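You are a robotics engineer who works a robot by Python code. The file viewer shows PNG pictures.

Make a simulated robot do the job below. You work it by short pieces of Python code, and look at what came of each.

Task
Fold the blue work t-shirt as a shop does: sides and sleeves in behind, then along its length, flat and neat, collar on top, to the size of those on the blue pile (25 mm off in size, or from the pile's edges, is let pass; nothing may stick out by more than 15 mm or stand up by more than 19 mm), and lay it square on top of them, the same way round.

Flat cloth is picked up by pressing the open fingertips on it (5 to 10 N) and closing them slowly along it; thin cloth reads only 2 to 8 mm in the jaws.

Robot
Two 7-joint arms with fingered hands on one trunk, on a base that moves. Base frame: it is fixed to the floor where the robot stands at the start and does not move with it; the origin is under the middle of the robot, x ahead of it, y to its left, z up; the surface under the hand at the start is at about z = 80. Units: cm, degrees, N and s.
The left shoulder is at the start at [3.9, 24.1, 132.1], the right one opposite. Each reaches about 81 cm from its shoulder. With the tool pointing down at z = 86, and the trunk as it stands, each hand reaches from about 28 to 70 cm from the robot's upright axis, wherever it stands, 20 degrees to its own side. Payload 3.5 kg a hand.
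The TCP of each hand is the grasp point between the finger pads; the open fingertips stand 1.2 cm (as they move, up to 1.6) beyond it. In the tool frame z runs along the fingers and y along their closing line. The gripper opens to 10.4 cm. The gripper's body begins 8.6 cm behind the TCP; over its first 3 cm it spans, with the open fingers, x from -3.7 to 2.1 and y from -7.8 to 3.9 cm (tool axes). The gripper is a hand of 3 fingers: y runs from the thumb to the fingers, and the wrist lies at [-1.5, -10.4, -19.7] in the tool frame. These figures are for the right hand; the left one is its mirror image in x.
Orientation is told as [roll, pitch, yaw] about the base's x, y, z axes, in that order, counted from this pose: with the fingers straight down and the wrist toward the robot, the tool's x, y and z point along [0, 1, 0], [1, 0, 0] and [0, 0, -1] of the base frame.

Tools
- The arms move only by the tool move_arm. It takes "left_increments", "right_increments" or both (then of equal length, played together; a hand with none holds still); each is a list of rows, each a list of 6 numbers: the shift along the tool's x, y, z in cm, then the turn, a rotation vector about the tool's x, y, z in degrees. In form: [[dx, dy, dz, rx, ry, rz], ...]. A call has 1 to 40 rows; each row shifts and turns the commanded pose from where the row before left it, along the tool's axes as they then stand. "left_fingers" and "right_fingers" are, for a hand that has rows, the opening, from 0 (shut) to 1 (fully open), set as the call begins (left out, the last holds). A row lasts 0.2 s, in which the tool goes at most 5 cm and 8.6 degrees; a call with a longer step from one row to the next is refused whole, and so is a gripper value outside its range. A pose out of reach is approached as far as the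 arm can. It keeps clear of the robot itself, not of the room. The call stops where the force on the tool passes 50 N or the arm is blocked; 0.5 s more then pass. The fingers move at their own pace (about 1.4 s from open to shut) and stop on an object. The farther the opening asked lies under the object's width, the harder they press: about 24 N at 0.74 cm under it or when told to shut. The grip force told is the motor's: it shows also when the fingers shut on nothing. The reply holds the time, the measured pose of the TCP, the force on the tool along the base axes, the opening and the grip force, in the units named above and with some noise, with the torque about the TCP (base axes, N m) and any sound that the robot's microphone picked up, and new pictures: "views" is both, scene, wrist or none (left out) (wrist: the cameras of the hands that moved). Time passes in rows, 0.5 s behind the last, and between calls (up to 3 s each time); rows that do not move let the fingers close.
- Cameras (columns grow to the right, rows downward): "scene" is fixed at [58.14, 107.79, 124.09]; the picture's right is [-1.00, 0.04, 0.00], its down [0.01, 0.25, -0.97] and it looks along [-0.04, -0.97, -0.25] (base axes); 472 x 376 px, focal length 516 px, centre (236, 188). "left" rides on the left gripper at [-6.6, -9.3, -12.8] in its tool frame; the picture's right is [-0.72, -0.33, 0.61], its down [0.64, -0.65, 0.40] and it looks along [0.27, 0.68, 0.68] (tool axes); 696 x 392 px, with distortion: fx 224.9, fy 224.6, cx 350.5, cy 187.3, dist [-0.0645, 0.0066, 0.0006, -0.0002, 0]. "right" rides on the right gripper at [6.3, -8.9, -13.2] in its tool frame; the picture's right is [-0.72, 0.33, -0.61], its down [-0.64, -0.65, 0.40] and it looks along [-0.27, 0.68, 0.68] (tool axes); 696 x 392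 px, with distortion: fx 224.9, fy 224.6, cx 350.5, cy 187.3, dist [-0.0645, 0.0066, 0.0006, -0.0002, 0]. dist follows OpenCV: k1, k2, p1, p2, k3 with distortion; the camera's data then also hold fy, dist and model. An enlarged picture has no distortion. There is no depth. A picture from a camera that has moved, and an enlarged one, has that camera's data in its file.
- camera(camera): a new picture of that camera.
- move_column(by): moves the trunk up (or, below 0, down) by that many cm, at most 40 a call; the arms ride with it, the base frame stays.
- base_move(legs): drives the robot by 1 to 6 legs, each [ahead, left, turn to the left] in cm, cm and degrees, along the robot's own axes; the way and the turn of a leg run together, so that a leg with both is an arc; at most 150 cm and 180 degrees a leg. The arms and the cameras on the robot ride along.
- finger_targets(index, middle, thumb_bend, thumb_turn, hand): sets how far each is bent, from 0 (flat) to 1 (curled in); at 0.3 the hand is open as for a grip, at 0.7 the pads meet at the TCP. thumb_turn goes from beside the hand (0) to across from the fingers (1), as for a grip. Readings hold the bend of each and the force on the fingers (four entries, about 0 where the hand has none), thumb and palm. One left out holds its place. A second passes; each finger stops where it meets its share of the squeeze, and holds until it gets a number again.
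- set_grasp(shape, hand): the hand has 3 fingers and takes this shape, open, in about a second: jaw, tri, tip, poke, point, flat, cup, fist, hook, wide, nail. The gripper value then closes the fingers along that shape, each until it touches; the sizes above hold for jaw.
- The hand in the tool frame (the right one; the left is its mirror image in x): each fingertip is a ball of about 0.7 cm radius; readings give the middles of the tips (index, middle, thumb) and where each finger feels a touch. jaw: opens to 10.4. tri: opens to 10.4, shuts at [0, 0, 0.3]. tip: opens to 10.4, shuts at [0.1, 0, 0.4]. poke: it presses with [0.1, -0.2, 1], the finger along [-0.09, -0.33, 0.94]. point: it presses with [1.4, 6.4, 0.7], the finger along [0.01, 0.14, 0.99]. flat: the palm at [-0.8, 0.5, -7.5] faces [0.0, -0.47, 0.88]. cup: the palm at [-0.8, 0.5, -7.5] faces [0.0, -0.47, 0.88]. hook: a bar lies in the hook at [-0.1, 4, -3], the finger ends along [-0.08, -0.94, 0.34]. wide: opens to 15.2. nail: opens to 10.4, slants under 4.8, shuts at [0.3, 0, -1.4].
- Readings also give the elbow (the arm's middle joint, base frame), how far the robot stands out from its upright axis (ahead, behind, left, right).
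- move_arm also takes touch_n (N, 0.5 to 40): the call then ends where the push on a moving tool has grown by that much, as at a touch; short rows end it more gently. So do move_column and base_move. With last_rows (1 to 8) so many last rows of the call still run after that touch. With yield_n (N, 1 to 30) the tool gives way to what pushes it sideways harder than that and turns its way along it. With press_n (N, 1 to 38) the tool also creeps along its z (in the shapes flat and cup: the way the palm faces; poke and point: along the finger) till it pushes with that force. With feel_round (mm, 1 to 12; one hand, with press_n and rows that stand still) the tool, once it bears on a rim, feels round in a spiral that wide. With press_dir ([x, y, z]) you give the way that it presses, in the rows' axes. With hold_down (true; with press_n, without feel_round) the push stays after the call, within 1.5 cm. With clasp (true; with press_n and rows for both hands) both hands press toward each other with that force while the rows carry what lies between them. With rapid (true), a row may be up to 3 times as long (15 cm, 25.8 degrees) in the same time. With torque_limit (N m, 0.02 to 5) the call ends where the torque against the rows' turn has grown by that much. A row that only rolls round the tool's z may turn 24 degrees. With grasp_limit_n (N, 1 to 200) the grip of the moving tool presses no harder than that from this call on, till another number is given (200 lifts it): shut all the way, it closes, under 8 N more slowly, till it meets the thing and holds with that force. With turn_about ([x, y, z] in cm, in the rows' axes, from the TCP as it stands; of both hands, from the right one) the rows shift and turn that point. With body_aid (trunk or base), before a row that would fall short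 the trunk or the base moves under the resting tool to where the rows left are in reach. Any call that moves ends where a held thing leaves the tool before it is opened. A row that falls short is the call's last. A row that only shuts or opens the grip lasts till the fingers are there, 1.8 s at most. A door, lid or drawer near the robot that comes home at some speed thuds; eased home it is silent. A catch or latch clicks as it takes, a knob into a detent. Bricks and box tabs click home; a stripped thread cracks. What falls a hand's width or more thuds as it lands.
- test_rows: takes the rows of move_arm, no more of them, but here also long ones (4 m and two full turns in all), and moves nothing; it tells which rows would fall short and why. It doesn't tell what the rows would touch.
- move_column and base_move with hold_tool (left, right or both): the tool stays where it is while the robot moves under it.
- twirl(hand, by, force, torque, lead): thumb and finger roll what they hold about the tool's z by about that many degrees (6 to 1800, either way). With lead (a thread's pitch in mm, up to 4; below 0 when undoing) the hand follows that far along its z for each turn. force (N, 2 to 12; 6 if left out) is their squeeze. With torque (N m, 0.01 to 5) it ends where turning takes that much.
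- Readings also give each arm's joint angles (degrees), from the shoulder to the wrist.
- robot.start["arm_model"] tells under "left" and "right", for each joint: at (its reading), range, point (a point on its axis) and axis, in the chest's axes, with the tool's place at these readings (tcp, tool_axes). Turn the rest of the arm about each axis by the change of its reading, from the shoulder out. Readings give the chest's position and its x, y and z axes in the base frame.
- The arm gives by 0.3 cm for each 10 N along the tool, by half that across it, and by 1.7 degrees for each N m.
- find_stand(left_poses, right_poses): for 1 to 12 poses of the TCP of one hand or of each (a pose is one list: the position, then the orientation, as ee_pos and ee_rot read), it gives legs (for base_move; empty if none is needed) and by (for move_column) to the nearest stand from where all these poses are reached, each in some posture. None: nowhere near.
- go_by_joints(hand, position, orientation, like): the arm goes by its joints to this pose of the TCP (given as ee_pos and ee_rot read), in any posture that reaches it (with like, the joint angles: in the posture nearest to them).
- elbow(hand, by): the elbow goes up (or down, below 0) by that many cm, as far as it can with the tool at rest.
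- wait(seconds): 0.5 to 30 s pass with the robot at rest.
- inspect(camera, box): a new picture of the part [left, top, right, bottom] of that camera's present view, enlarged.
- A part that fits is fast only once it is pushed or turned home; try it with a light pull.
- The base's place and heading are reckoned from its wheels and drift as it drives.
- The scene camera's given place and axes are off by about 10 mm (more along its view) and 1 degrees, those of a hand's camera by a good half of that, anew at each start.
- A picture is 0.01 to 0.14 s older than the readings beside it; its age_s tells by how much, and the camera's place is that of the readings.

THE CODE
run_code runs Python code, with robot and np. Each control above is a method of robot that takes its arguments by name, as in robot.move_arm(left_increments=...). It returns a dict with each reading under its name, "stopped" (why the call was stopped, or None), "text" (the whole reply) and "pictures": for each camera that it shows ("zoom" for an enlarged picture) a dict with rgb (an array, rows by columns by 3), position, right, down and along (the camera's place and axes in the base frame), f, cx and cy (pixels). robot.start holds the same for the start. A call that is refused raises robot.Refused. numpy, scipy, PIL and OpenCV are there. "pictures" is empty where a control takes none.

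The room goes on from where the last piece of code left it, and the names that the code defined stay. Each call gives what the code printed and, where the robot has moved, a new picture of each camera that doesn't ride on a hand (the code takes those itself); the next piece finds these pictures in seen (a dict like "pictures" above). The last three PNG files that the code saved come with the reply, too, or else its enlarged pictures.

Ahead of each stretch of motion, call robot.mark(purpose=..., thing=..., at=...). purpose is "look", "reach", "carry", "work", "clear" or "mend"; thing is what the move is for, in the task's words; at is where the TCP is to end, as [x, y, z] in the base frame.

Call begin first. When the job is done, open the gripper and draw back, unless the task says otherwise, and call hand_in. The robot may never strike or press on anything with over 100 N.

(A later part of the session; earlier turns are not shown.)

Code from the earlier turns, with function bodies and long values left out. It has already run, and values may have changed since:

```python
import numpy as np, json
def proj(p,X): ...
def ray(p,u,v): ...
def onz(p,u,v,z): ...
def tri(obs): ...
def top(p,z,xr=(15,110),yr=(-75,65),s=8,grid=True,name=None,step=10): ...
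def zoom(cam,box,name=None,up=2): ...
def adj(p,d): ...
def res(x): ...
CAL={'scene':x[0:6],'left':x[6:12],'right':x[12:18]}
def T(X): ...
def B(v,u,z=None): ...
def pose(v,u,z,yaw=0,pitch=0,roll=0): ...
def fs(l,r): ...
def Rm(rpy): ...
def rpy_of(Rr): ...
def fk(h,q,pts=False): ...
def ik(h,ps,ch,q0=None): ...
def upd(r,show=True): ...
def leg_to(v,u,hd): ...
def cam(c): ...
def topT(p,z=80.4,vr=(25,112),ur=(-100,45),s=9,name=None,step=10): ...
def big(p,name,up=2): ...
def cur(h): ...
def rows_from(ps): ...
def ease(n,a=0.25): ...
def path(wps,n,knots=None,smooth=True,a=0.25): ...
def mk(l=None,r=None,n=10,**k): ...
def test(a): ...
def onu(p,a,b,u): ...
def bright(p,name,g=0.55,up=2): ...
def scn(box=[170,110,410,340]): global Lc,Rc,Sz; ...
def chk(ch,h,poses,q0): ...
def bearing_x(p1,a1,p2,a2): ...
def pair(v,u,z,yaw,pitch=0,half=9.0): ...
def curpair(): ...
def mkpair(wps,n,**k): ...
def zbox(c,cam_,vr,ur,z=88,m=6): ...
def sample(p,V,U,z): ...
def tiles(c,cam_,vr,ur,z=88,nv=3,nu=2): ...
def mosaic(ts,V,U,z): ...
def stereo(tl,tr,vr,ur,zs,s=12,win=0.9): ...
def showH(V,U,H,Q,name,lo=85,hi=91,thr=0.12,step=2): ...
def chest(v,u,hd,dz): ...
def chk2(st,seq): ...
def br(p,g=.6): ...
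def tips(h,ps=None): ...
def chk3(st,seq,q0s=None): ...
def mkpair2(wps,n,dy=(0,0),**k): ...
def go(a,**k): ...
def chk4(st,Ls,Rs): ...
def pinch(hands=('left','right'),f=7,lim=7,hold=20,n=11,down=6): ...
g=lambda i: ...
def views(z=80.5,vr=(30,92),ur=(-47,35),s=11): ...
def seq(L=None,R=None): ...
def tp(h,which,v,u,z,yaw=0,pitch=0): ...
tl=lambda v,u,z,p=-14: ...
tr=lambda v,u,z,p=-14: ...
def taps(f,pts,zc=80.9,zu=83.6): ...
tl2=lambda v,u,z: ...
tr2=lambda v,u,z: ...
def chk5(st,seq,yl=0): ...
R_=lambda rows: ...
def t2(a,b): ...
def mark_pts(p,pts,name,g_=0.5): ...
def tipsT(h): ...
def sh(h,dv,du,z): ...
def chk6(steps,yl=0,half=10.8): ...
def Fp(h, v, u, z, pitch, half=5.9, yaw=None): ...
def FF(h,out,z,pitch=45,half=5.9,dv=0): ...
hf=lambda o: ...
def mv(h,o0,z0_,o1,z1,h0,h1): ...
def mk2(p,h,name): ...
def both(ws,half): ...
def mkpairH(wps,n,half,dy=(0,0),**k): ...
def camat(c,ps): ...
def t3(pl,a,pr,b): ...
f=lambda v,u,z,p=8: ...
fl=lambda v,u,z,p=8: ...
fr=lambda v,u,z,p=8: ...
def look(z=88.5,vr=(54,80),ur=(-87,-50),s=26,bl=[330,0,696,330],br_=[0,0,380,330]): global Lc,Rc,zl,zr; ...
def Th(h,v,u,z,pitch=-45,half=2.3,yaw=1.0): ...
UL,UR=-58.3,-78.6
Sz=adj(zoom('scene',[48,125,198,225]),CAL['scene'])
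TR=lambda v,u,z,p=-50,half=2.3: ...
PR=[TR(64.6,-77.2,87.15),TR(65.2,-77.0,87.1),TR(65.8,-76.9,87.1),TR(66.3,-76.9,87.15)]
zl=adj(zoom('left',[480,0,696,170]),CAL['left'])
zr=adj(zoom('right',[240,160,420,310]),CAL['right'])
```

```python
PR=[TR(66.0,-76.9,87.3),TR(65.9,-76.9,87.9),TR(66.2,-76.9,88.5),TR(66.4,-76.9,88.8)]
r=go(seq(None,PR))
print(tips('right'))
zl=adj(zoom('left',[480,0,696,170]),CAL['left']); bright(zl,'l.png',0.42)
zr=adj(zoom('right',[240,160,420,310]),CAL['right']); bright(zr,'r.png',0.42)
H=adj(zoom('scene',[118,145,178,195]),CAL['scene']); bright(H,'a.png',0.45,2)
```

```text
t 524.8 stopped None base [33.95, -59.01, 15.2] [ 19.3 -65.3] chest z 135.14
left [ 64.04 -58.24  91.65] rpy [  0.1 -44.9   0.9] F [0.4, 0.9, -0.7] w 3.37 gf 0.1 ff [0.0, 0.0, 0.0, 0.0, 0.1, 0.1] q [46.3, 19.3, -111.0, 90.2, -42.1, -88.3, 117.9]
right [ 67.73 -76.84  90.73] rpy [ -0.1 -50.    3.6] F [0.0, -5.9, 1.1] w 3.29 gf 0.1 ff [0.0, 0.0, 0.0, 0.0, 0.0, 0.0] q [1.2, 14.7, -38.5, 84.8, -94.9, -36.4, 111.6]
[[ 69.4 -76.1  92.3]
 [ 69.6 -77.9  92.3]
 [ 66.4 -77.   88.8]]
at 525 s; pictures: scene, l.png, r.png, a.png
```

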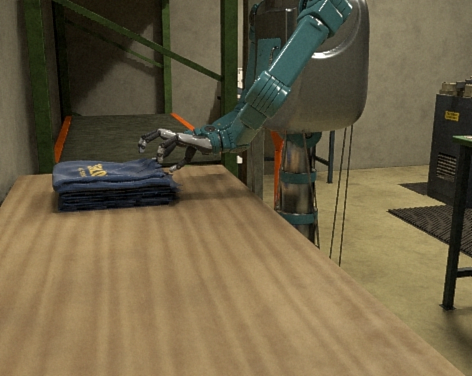

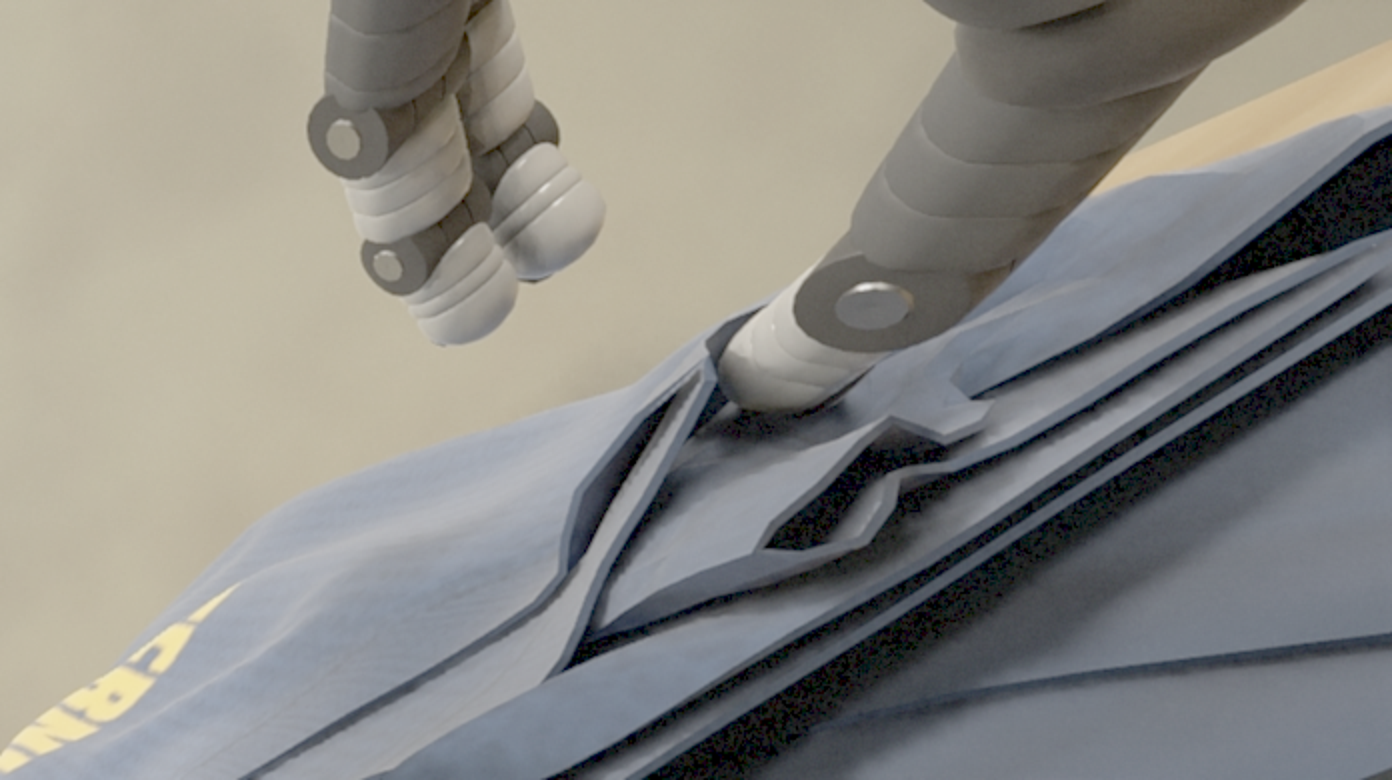

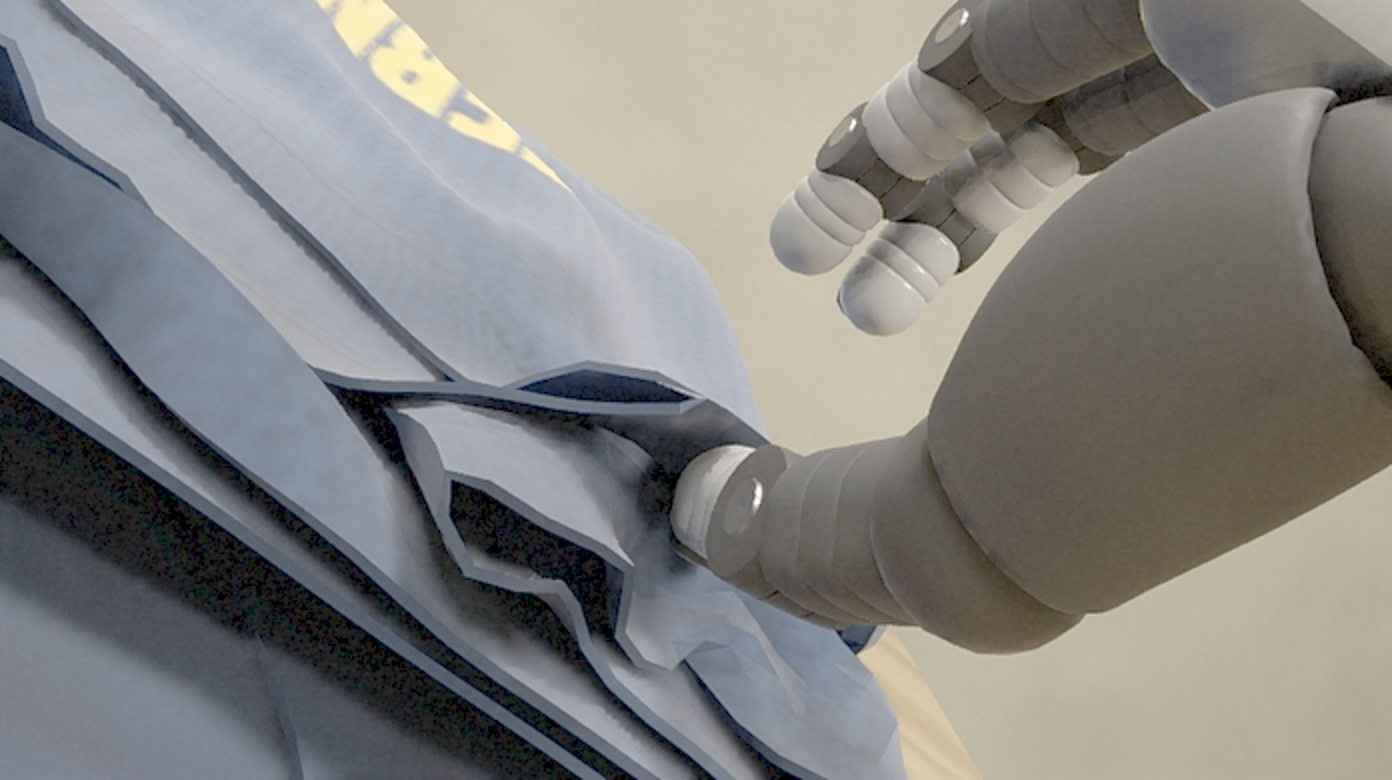

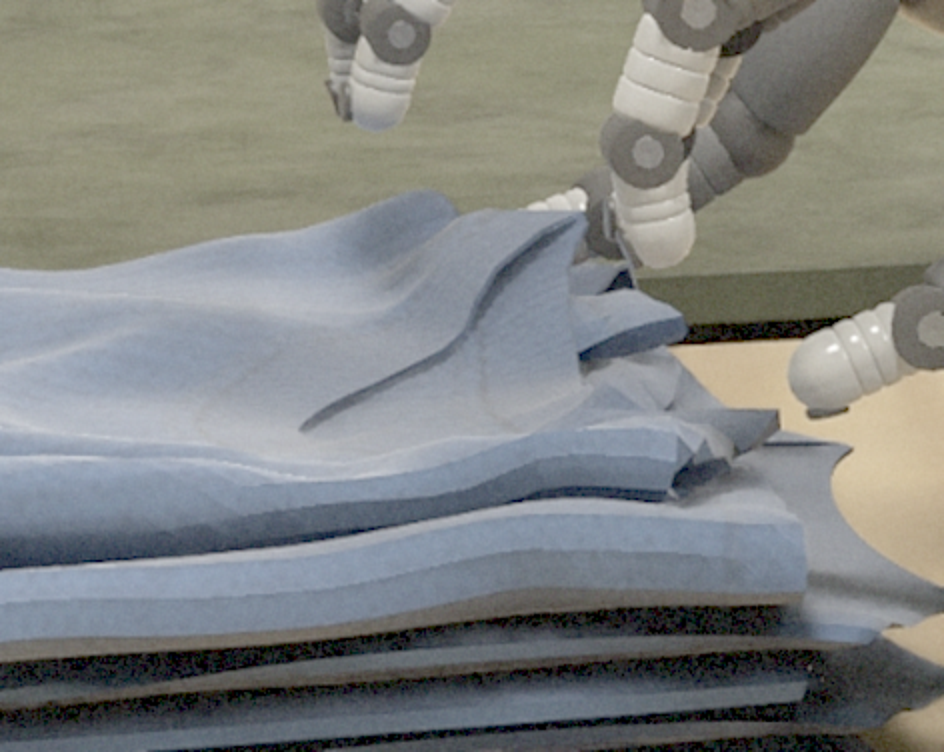

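```python
TR=lambda v,u,z,p=-50,half=2.3,yaw=6.0: Th('right',v,u,z,p,half,yaw)
PR=[TR(66.4,-76.6,88.7,yaw=4.5),TR(66.6,-76.1,88.7,yaw=5.5),TR(66.9,-75.9,88.8),TR(67.0,-75.9,89.1)]
r=go(seq(None,PR))
zl=adj(zoom('left',[480,0,696,170]),CAL['left']); bright(zl,'a.png',0.42)
# close with the thumb rising only a little
PR=[TR(67.15,-75.9,89.3,half=h_) for h_ in (1.9,1.4,1.0,0.9,0.9,0.9)]
r=go(seq(None,PR),right_fingers=0,grasp_limit_n=7)
print(tips('right'))
zl=adj(zoom('left',[480,0,696,170]),CAL['left']); bright(zl,'l.png',0.42)
zr=adj(zoom('right',[240,160,420,310]),CAL['right']); bright(zr,'r.png',0.42)
```

```text
t 526.0 stopped None base [33.95, -59.01, 15.2] [ 19.3 -65.3] chest z 135.14
left [ 64.04 -58.24  91.65] rpy [  0.1 -44.9   0.9] F [0.8, 1.4, -0.6] w 3.37 gf 0.0 ff [0.0, 0.0, 0.0, 0.0, 0.1, 0.0] q [46.3, 19.3, -111.0, 90.2, -42.1, -88.3, 117.9]
right [ 68.32 -75.77  91.16] rpy [  0.6 -50.2   5.5] F [0.0, -5.1, 1.4] w 3.29 gf 0.0 ff [0.0, 0.0, 0.0, 0.0, 0.0, 0.0] q [2.6, 15.0, -39.3, 84.5, -94.8, -34.4, 112.5]
t 527.8 stopped None base [33.95, -59.01, 15.2] [ 19.3 -65.3] chest z 135.14
left [ 64.04 -58.24  91.65] rpy [  0.1 -44.9   0.9] F [0.7, 1.3, -0.5] w 3.37 gf 0.1 ff [0.1, 0.0, 0.0, 0.1, 0.0, 0.0] q [46.3, 19.3, -111.0, 90.2, -42.1, -88.3, 117.9]
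right [ 67.49 -75.89  90.21] rpy [ -0.1 -50.    6.1] F [0.5, -5.2, 1.4] w 0.0 gf 7.3 ff [0.1, 0.1, 0.0, 0.0, 0.1, 0.0] q [2.1, 15.4, -40.4, 83.4, -96.7, -35.7, 114.6]
[[ 68.  -75.2  90.2]
 [ 68.2 -77.   90.1]
 [ 67.2 -76.   89.2]]
at 528 s; pictures: scene, a.png, l.png, r.png
```

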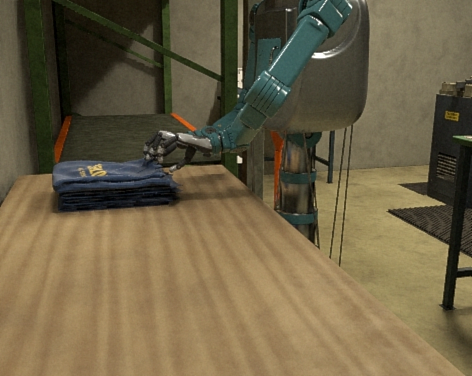

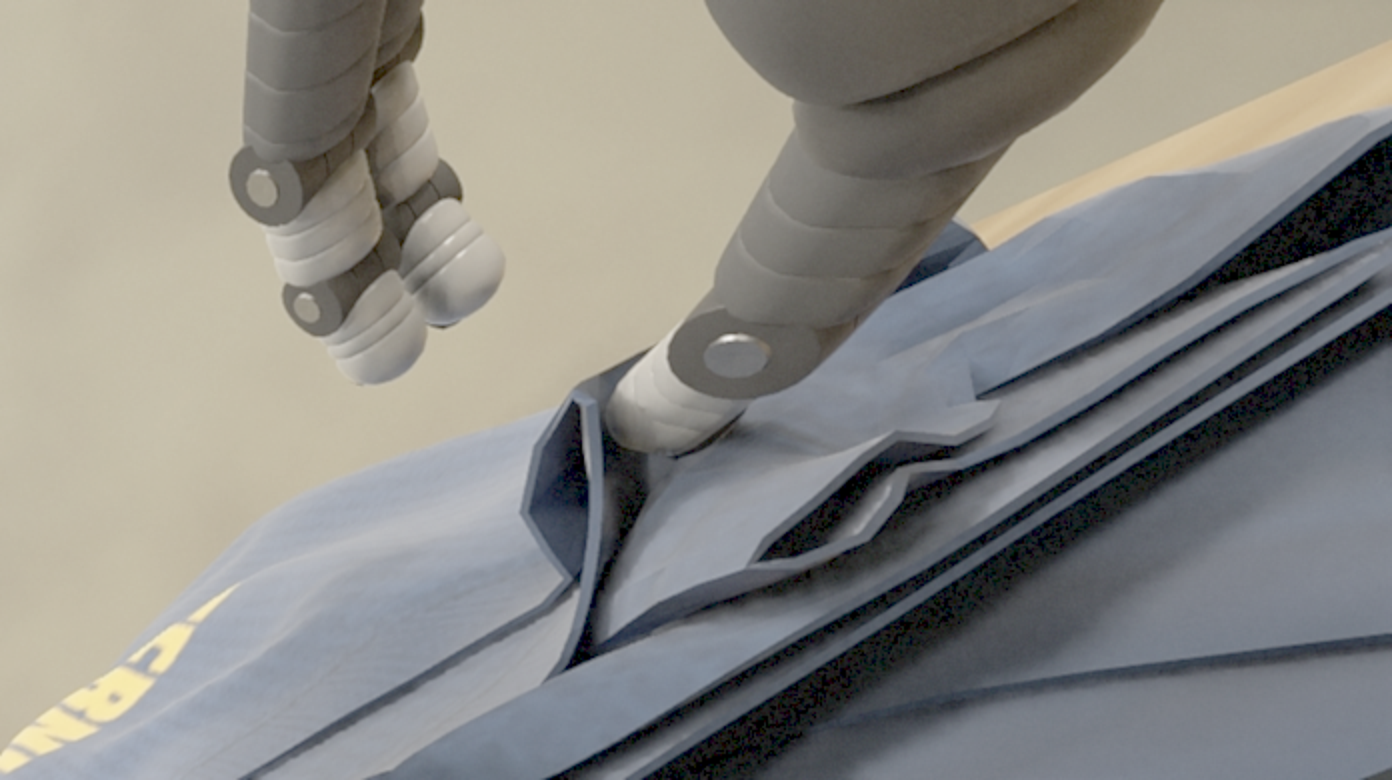

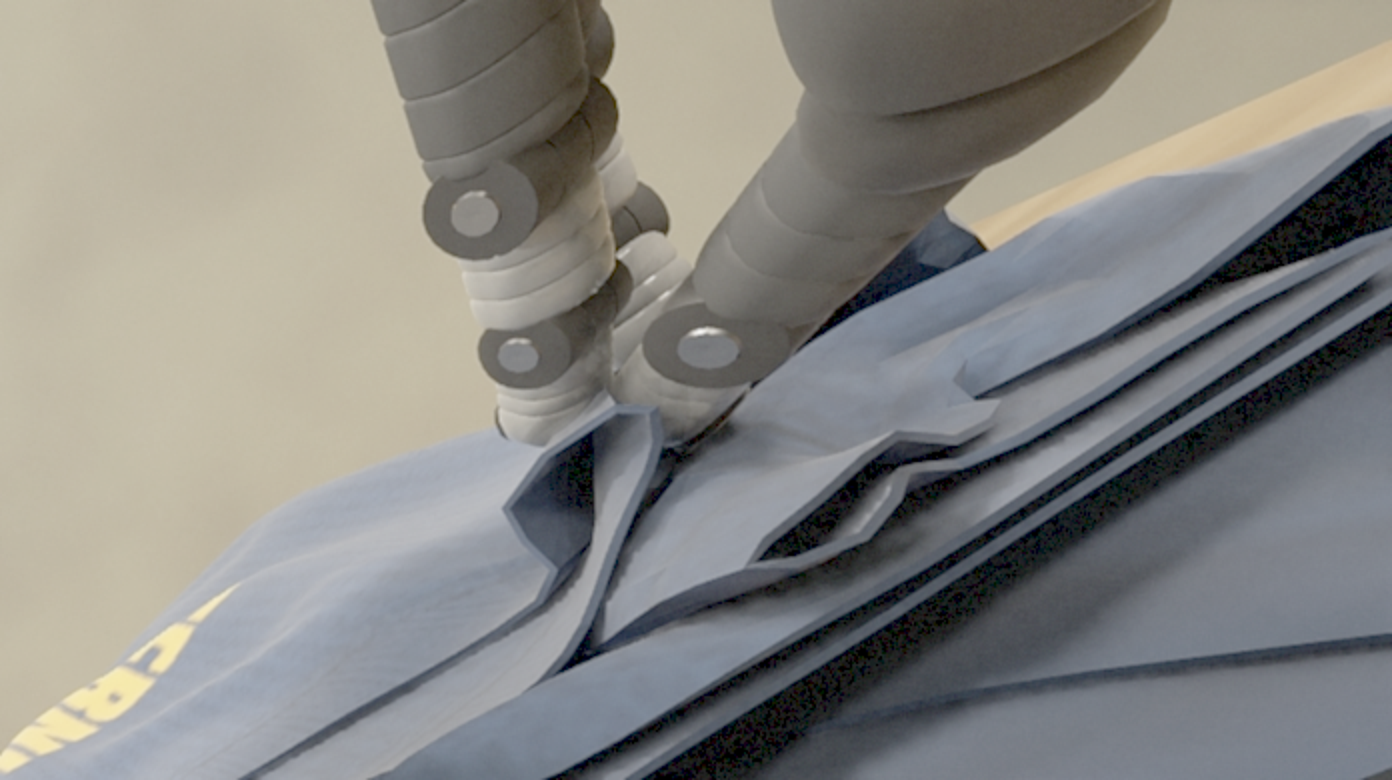

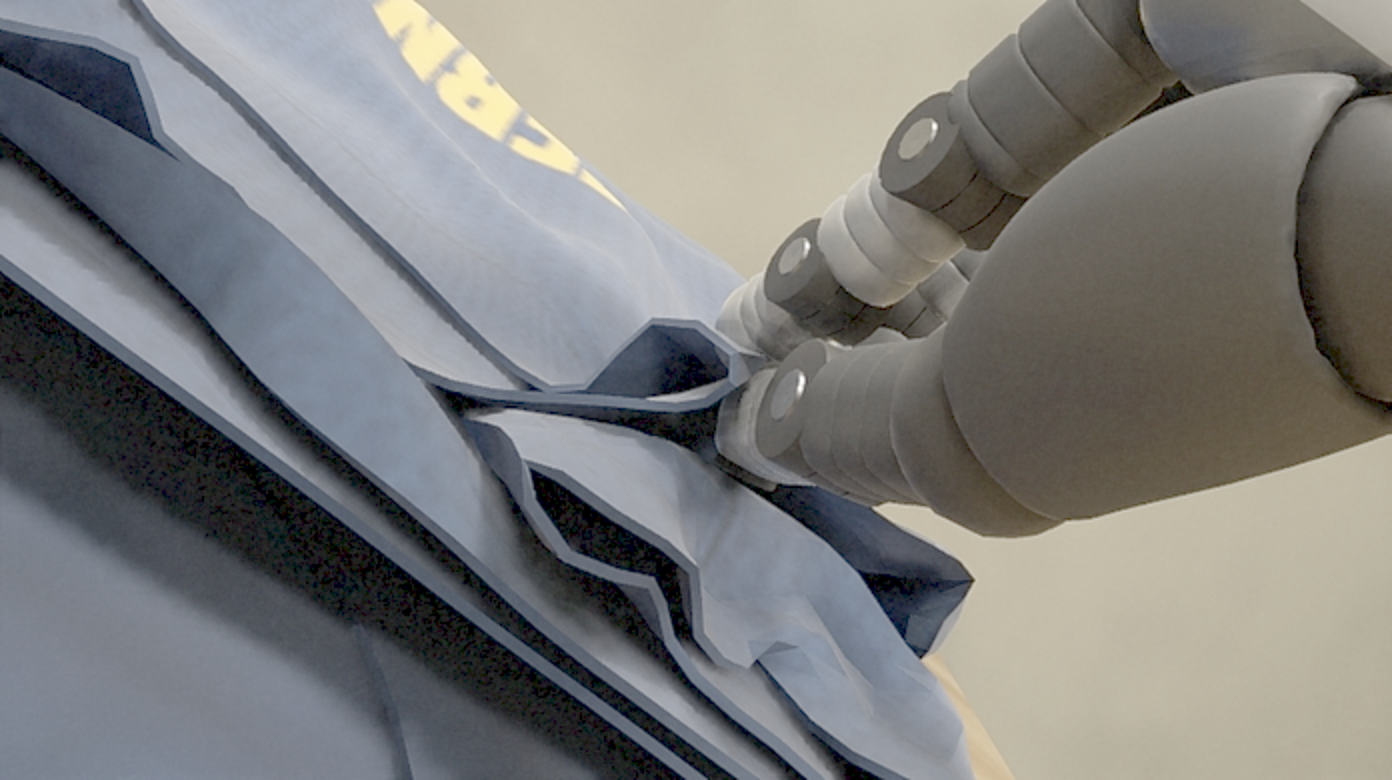

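```python
robot.mark(purpose='mend',thing='grip the shoulders of the blue t-shirt anew',at=pose(68.5,-79,94)[:3])
c=cur('right'); up_=[*(np.array(c[:3])+B(-1.0,0,1.6)).tolist(),*c[3:]]
a=mk([pose(65.5,-58.2,93.5,1,-20),pose(66.3,-58.2,94,1,8)],[up_,pose(67.5,-77.8,93.8,3,-22),pose(68.5,-78.9,94,1,8)],16)
r=go(a,left_fingers=0.42,right_fingers=0.42,grasp_limit_n=14)
look(89.0)
zl=adj(zoom('left',[520,0,696,200]),CAL['left']); zr=adj(zoom('right',[220,170,400,320]),CAL['right'])
bright(zr,'r.png',0.42); bright(zl,'l.png',0.42)
```

```text
t 532.0 stopped None base [33.95, -59.01, 15.2] [ 19.3 -65.3] chest z 135.07
left [ 66.27 -58.15  93.97] rpy [0.1 7.8 0.9] F [-0.6, 0.2, 0.5] w 4.37 gf 0.1 ff [0.0, 0.0, 0.0, 0.1, 0.0, 0.1] q [64.6, 22.2, -91.8, 92.0, 34.4, -71.9, 79.4]
right [ 68.5  -78.82  93.99] rpy [0.1 8.4 1.2] F [0.1, -1.0, -0.7] w 4.25 gf 0.0 ff [0.0, 0.1, 0.1, 0.1, 0.0, 0.0] q [27.7, 15.7, -33.4, 94.5, 11.2, -83.2, 34.0]
at 532 s; pictures: scene, a.png, r.png, l.png
```

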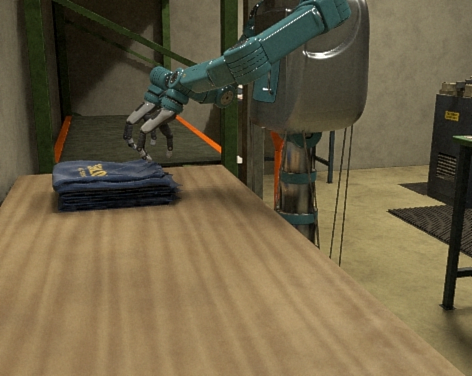

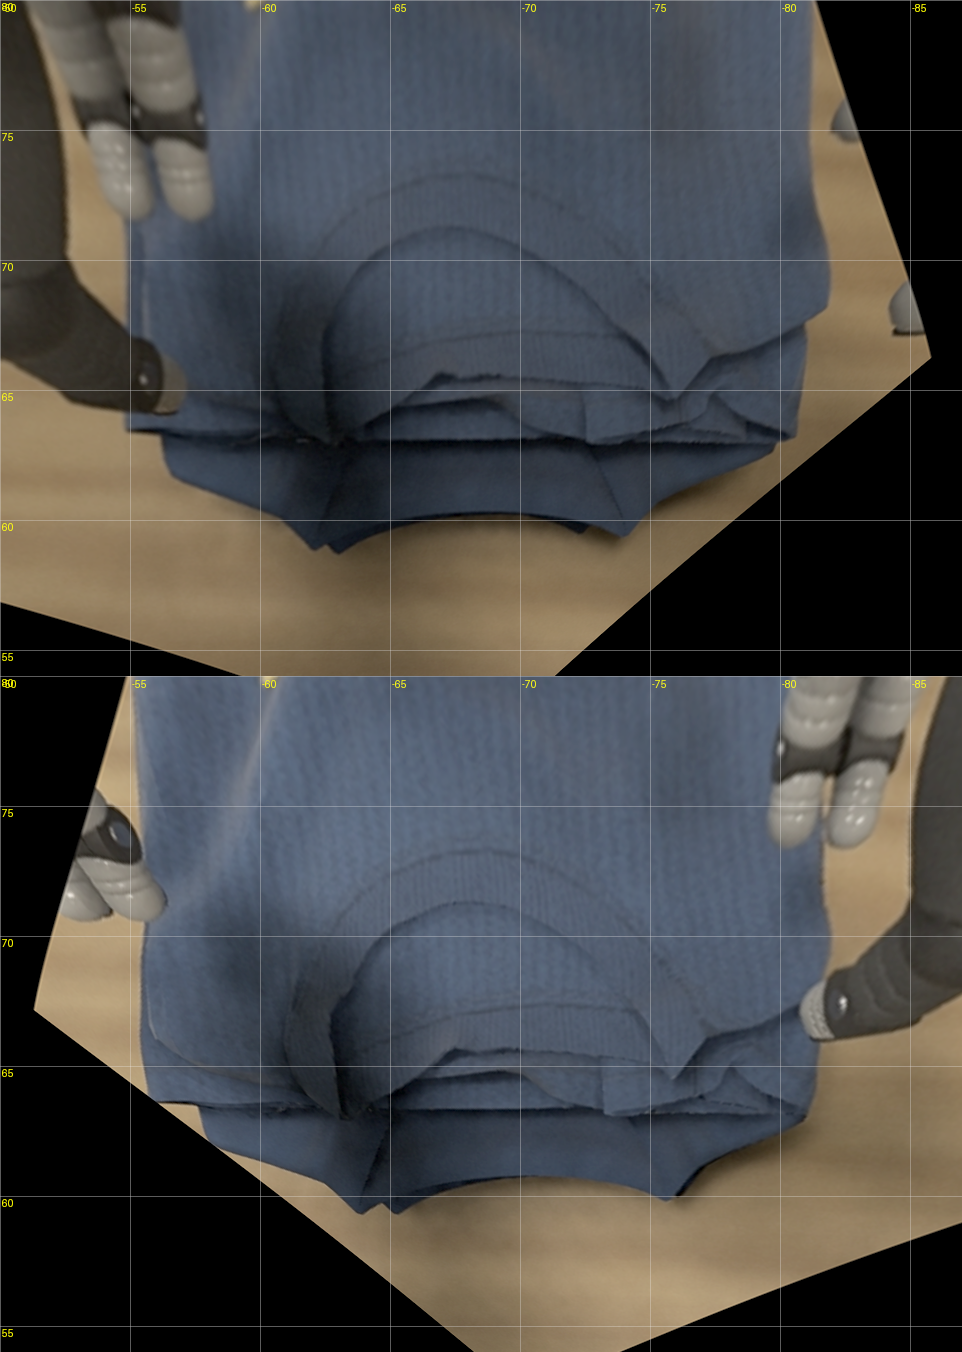

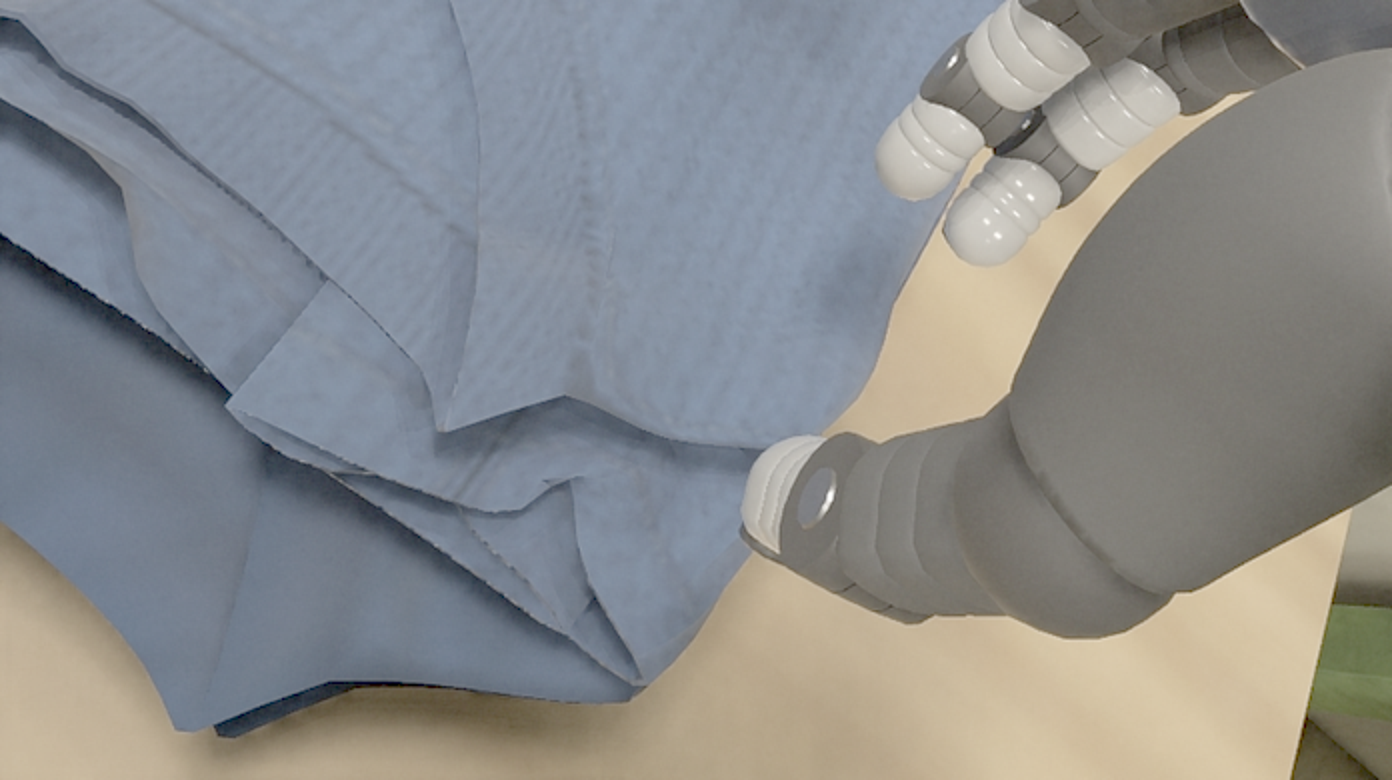

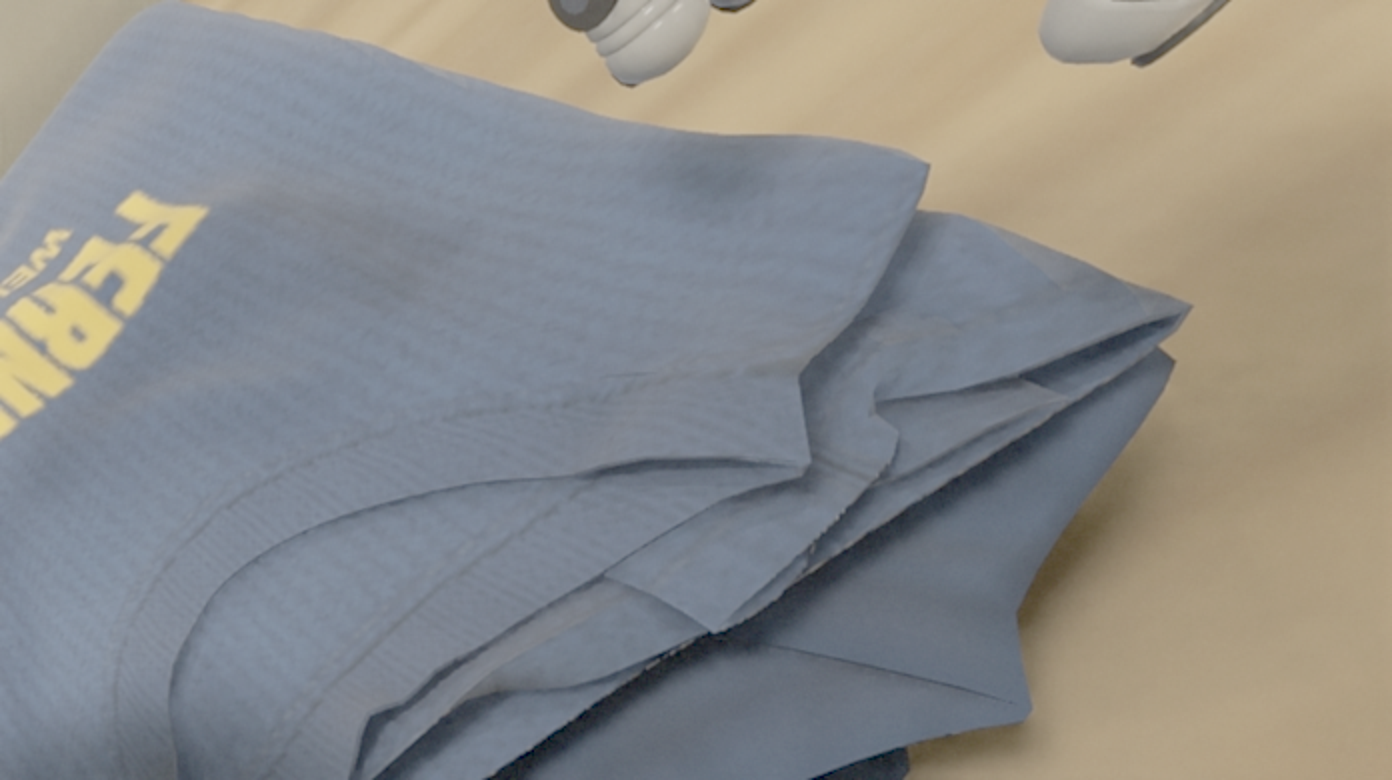

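```python
print('base R',t3(zl,(801,374),zr,(566,396)),'tip R',t3(zl,(808,465),zr,(441,431)))
zl3=adj(zoom('left',[365,190,515,320]),CAL['left']); bright(zl3,'l.png',0.42)
zr3=adj(zoom('right',[20,55,170,185]),CAL['right']); bright(zr3,'r.png',0.42)
H=adj(zoom('scene',[118,145,178,195]),CAL['scene']); bright(H,'a.png',0.45,2)
print('scene: hem top',onu(H,760/2,520/2,-54.5),'shoulder corner',onu(H,675/2,435/2,-56),onu(H,675/2,497/2,-56),'edge',onu(H,733/2,455/2,-59),'tip',onu(H,780/2,412/2,-63))
```

```text
base R (array([ 66. , -77.1,  89.4]), [[1.5, 0.4], [0.7, -1.5]]) tip R (array([ 64.6, -75.9,  89.1]), [[1.8, 0.5], [0.8, -1.8]])
scene: hem top [ 62.93271376 -54.5         88.28075058] shoulder corner [ 64.31982635 -56.          89.6925126 ] [ 64.36045633 -56.          88.46552328] edge [ 62.83014965 -59.          88.5123809 ] tip [ 61.33694563 -63.          88.39101707]
at 532 s; pictures: l.png, r.png, a.png
```

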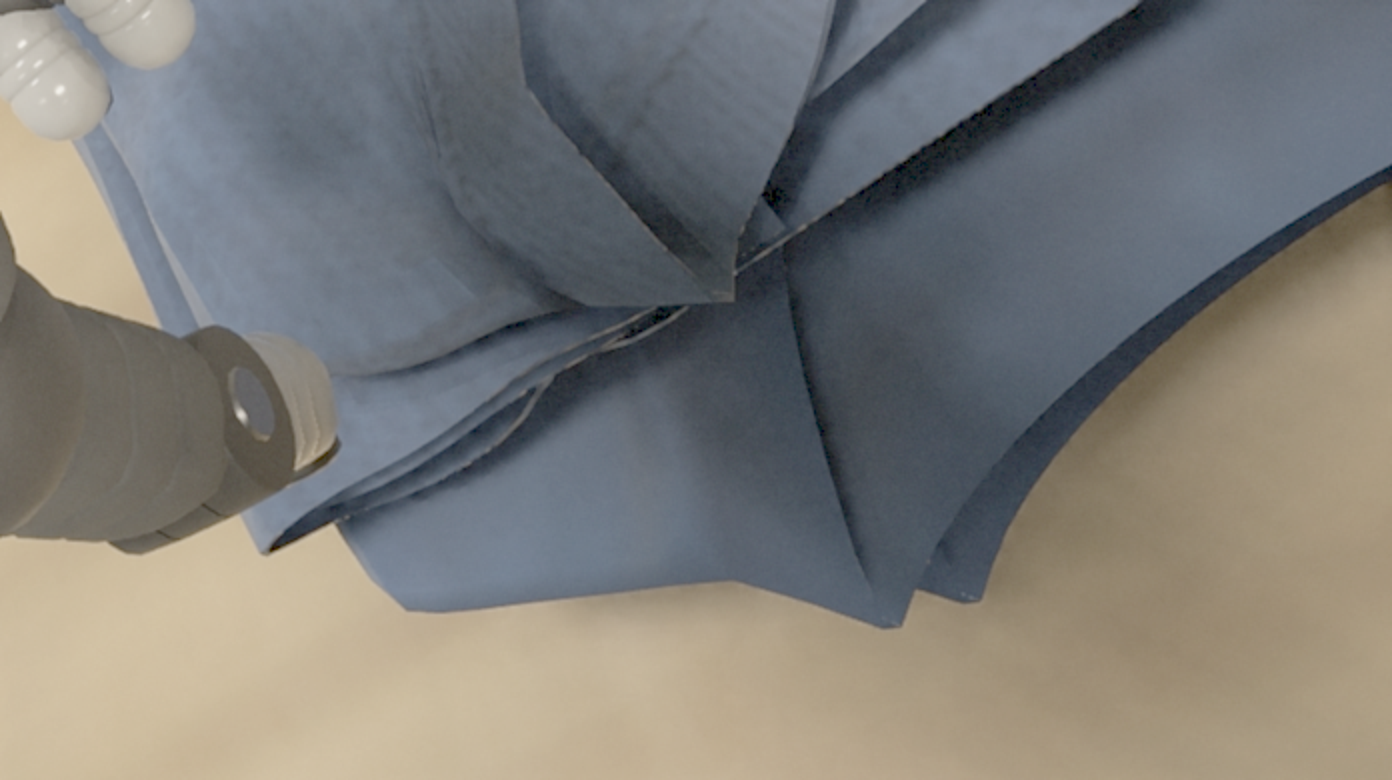

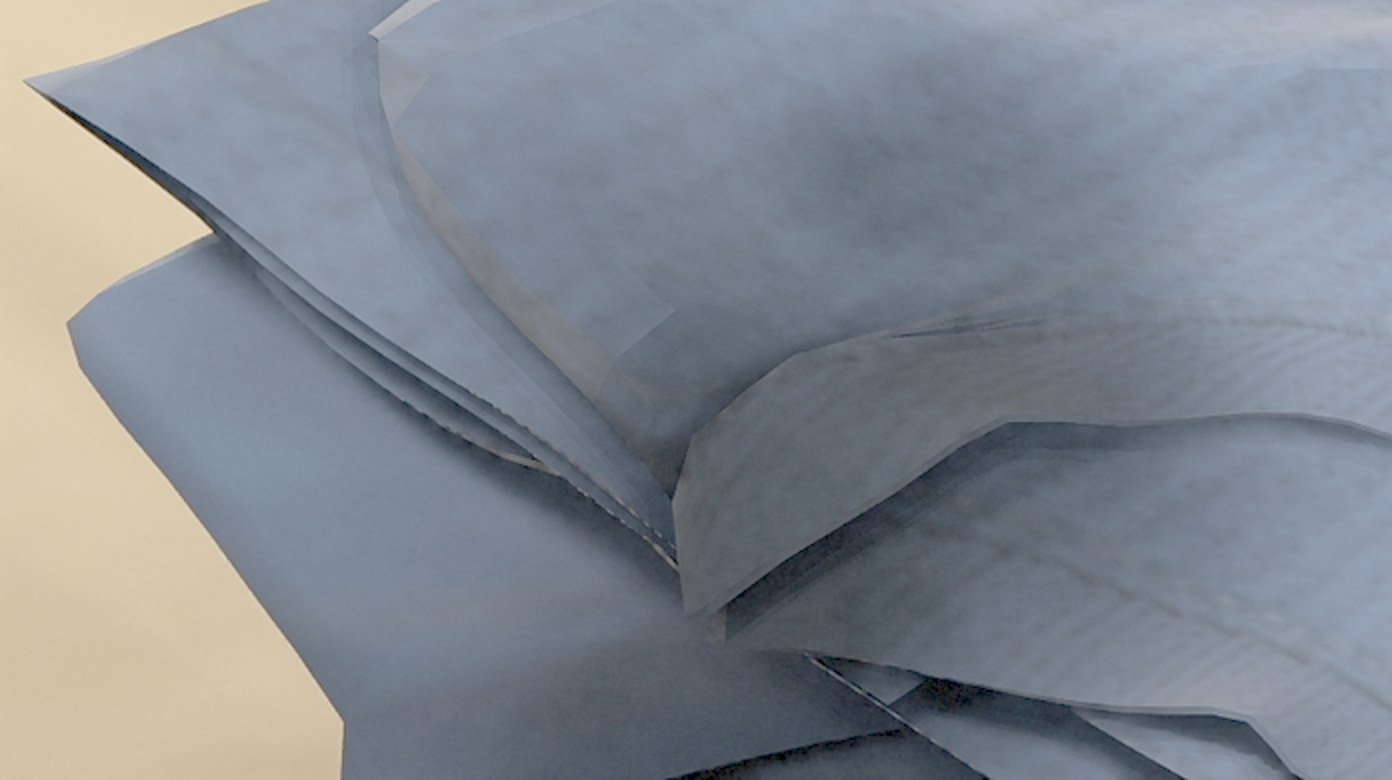

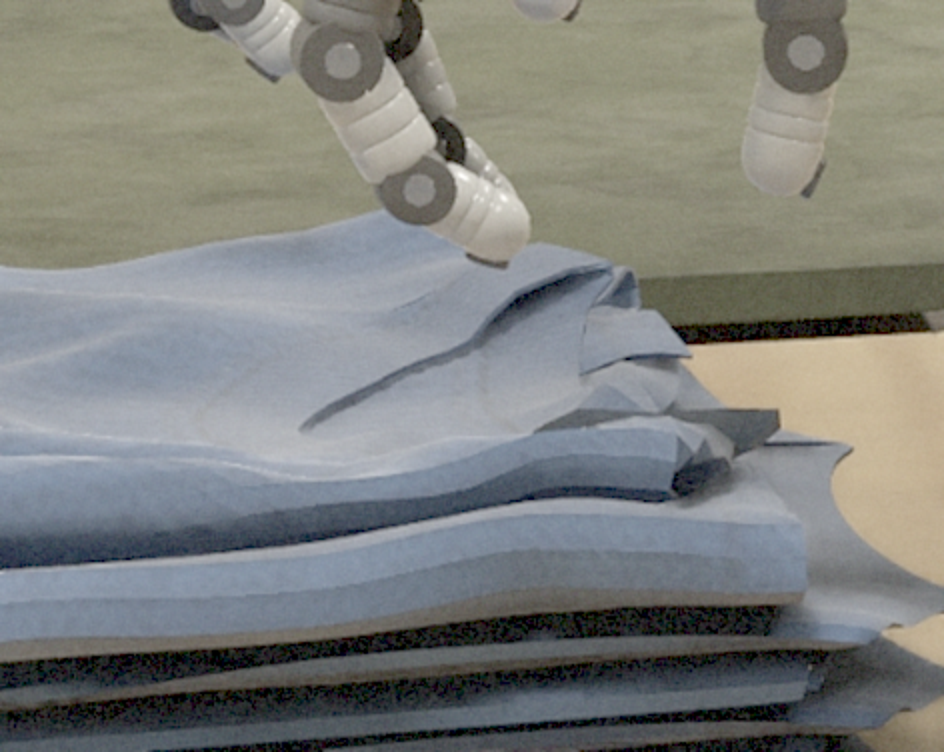

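```python
def Fq(h,v,u,z,pitch,half,yaw=1.0): return Fp(h,v,u,z,pitch,half,yaw)
hl,hr=hf(0.30)+0.05,hf(0.35)+0.05
robot.mark(purpose='reach',thing='the shoulders of the blue t-shirt on the pile',at=Fq('right',70.2,-78.8,87.9,9,hr)[:3])
a=mk([Fq('left',68.5,-58.0,90.5,6,hl),Fq('left',68.5,-58.0,87.8,6,hl)],[Fq('right',70.3,-78.9,90.5,9,hr),Fq('right',70.3,-78.9,87.9,9,hr)],8)
r=go(a,left_fingers=0.30,right_fingers=0.35)
print(tips('left'),tips('right'))
zl=adj(zoom('left',[290,150,470,310]),CAL['left']); zr=adj(zoom('right',[240,160,420,310]),CAL['right'])
bright(zr,'r.png',0.42); bright(zl,'l.png',0.42)
H=adj(zoom('scene',[118,145,178,195]),CAL['scene']); bright(H,'a.png',0.45,2)
```

```text
t 534.0 stopped None base [33.95, -59.01, 15.2] [ 19.3 -65.3] chest z 135.16
left [ 66.26 -58.27  88.49] rpy [0.1 6.2 0.9] F [-0.6, 0.4, 1.8] w 3.0 gf 0.1 ff [0.0, 0.0, 0.0, 0.1, 0.0, 0.1] q [59.4, 19.5, -94.6, 84.2, 27.4, -65.0, 81.8]
right [ 67.85 -78.77  88.73] rpy [-0.1  8.8  0.9] F [0.0, -1.0, -0.5] w 3.66 gf 0.2 ff [0.0, 0.1, 0.1, 0.1, 0.0, 0.0] q [24.6, 14.7, -34.7, 87.5, 8.5, -74.5, 34.8]
[[ 68.5 -58.9  87.9]
 [ 68.4 -57.1  87.8]
 [ 63.8 -58.3  88.4]] [[ 70.3 -78.1  87.9]
 [ 70.3 -79.8  88. ]
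 [ 65.2 -78.8  88.8]]
at 534 s; pictures: scene, r.png, l.png, a.png
```

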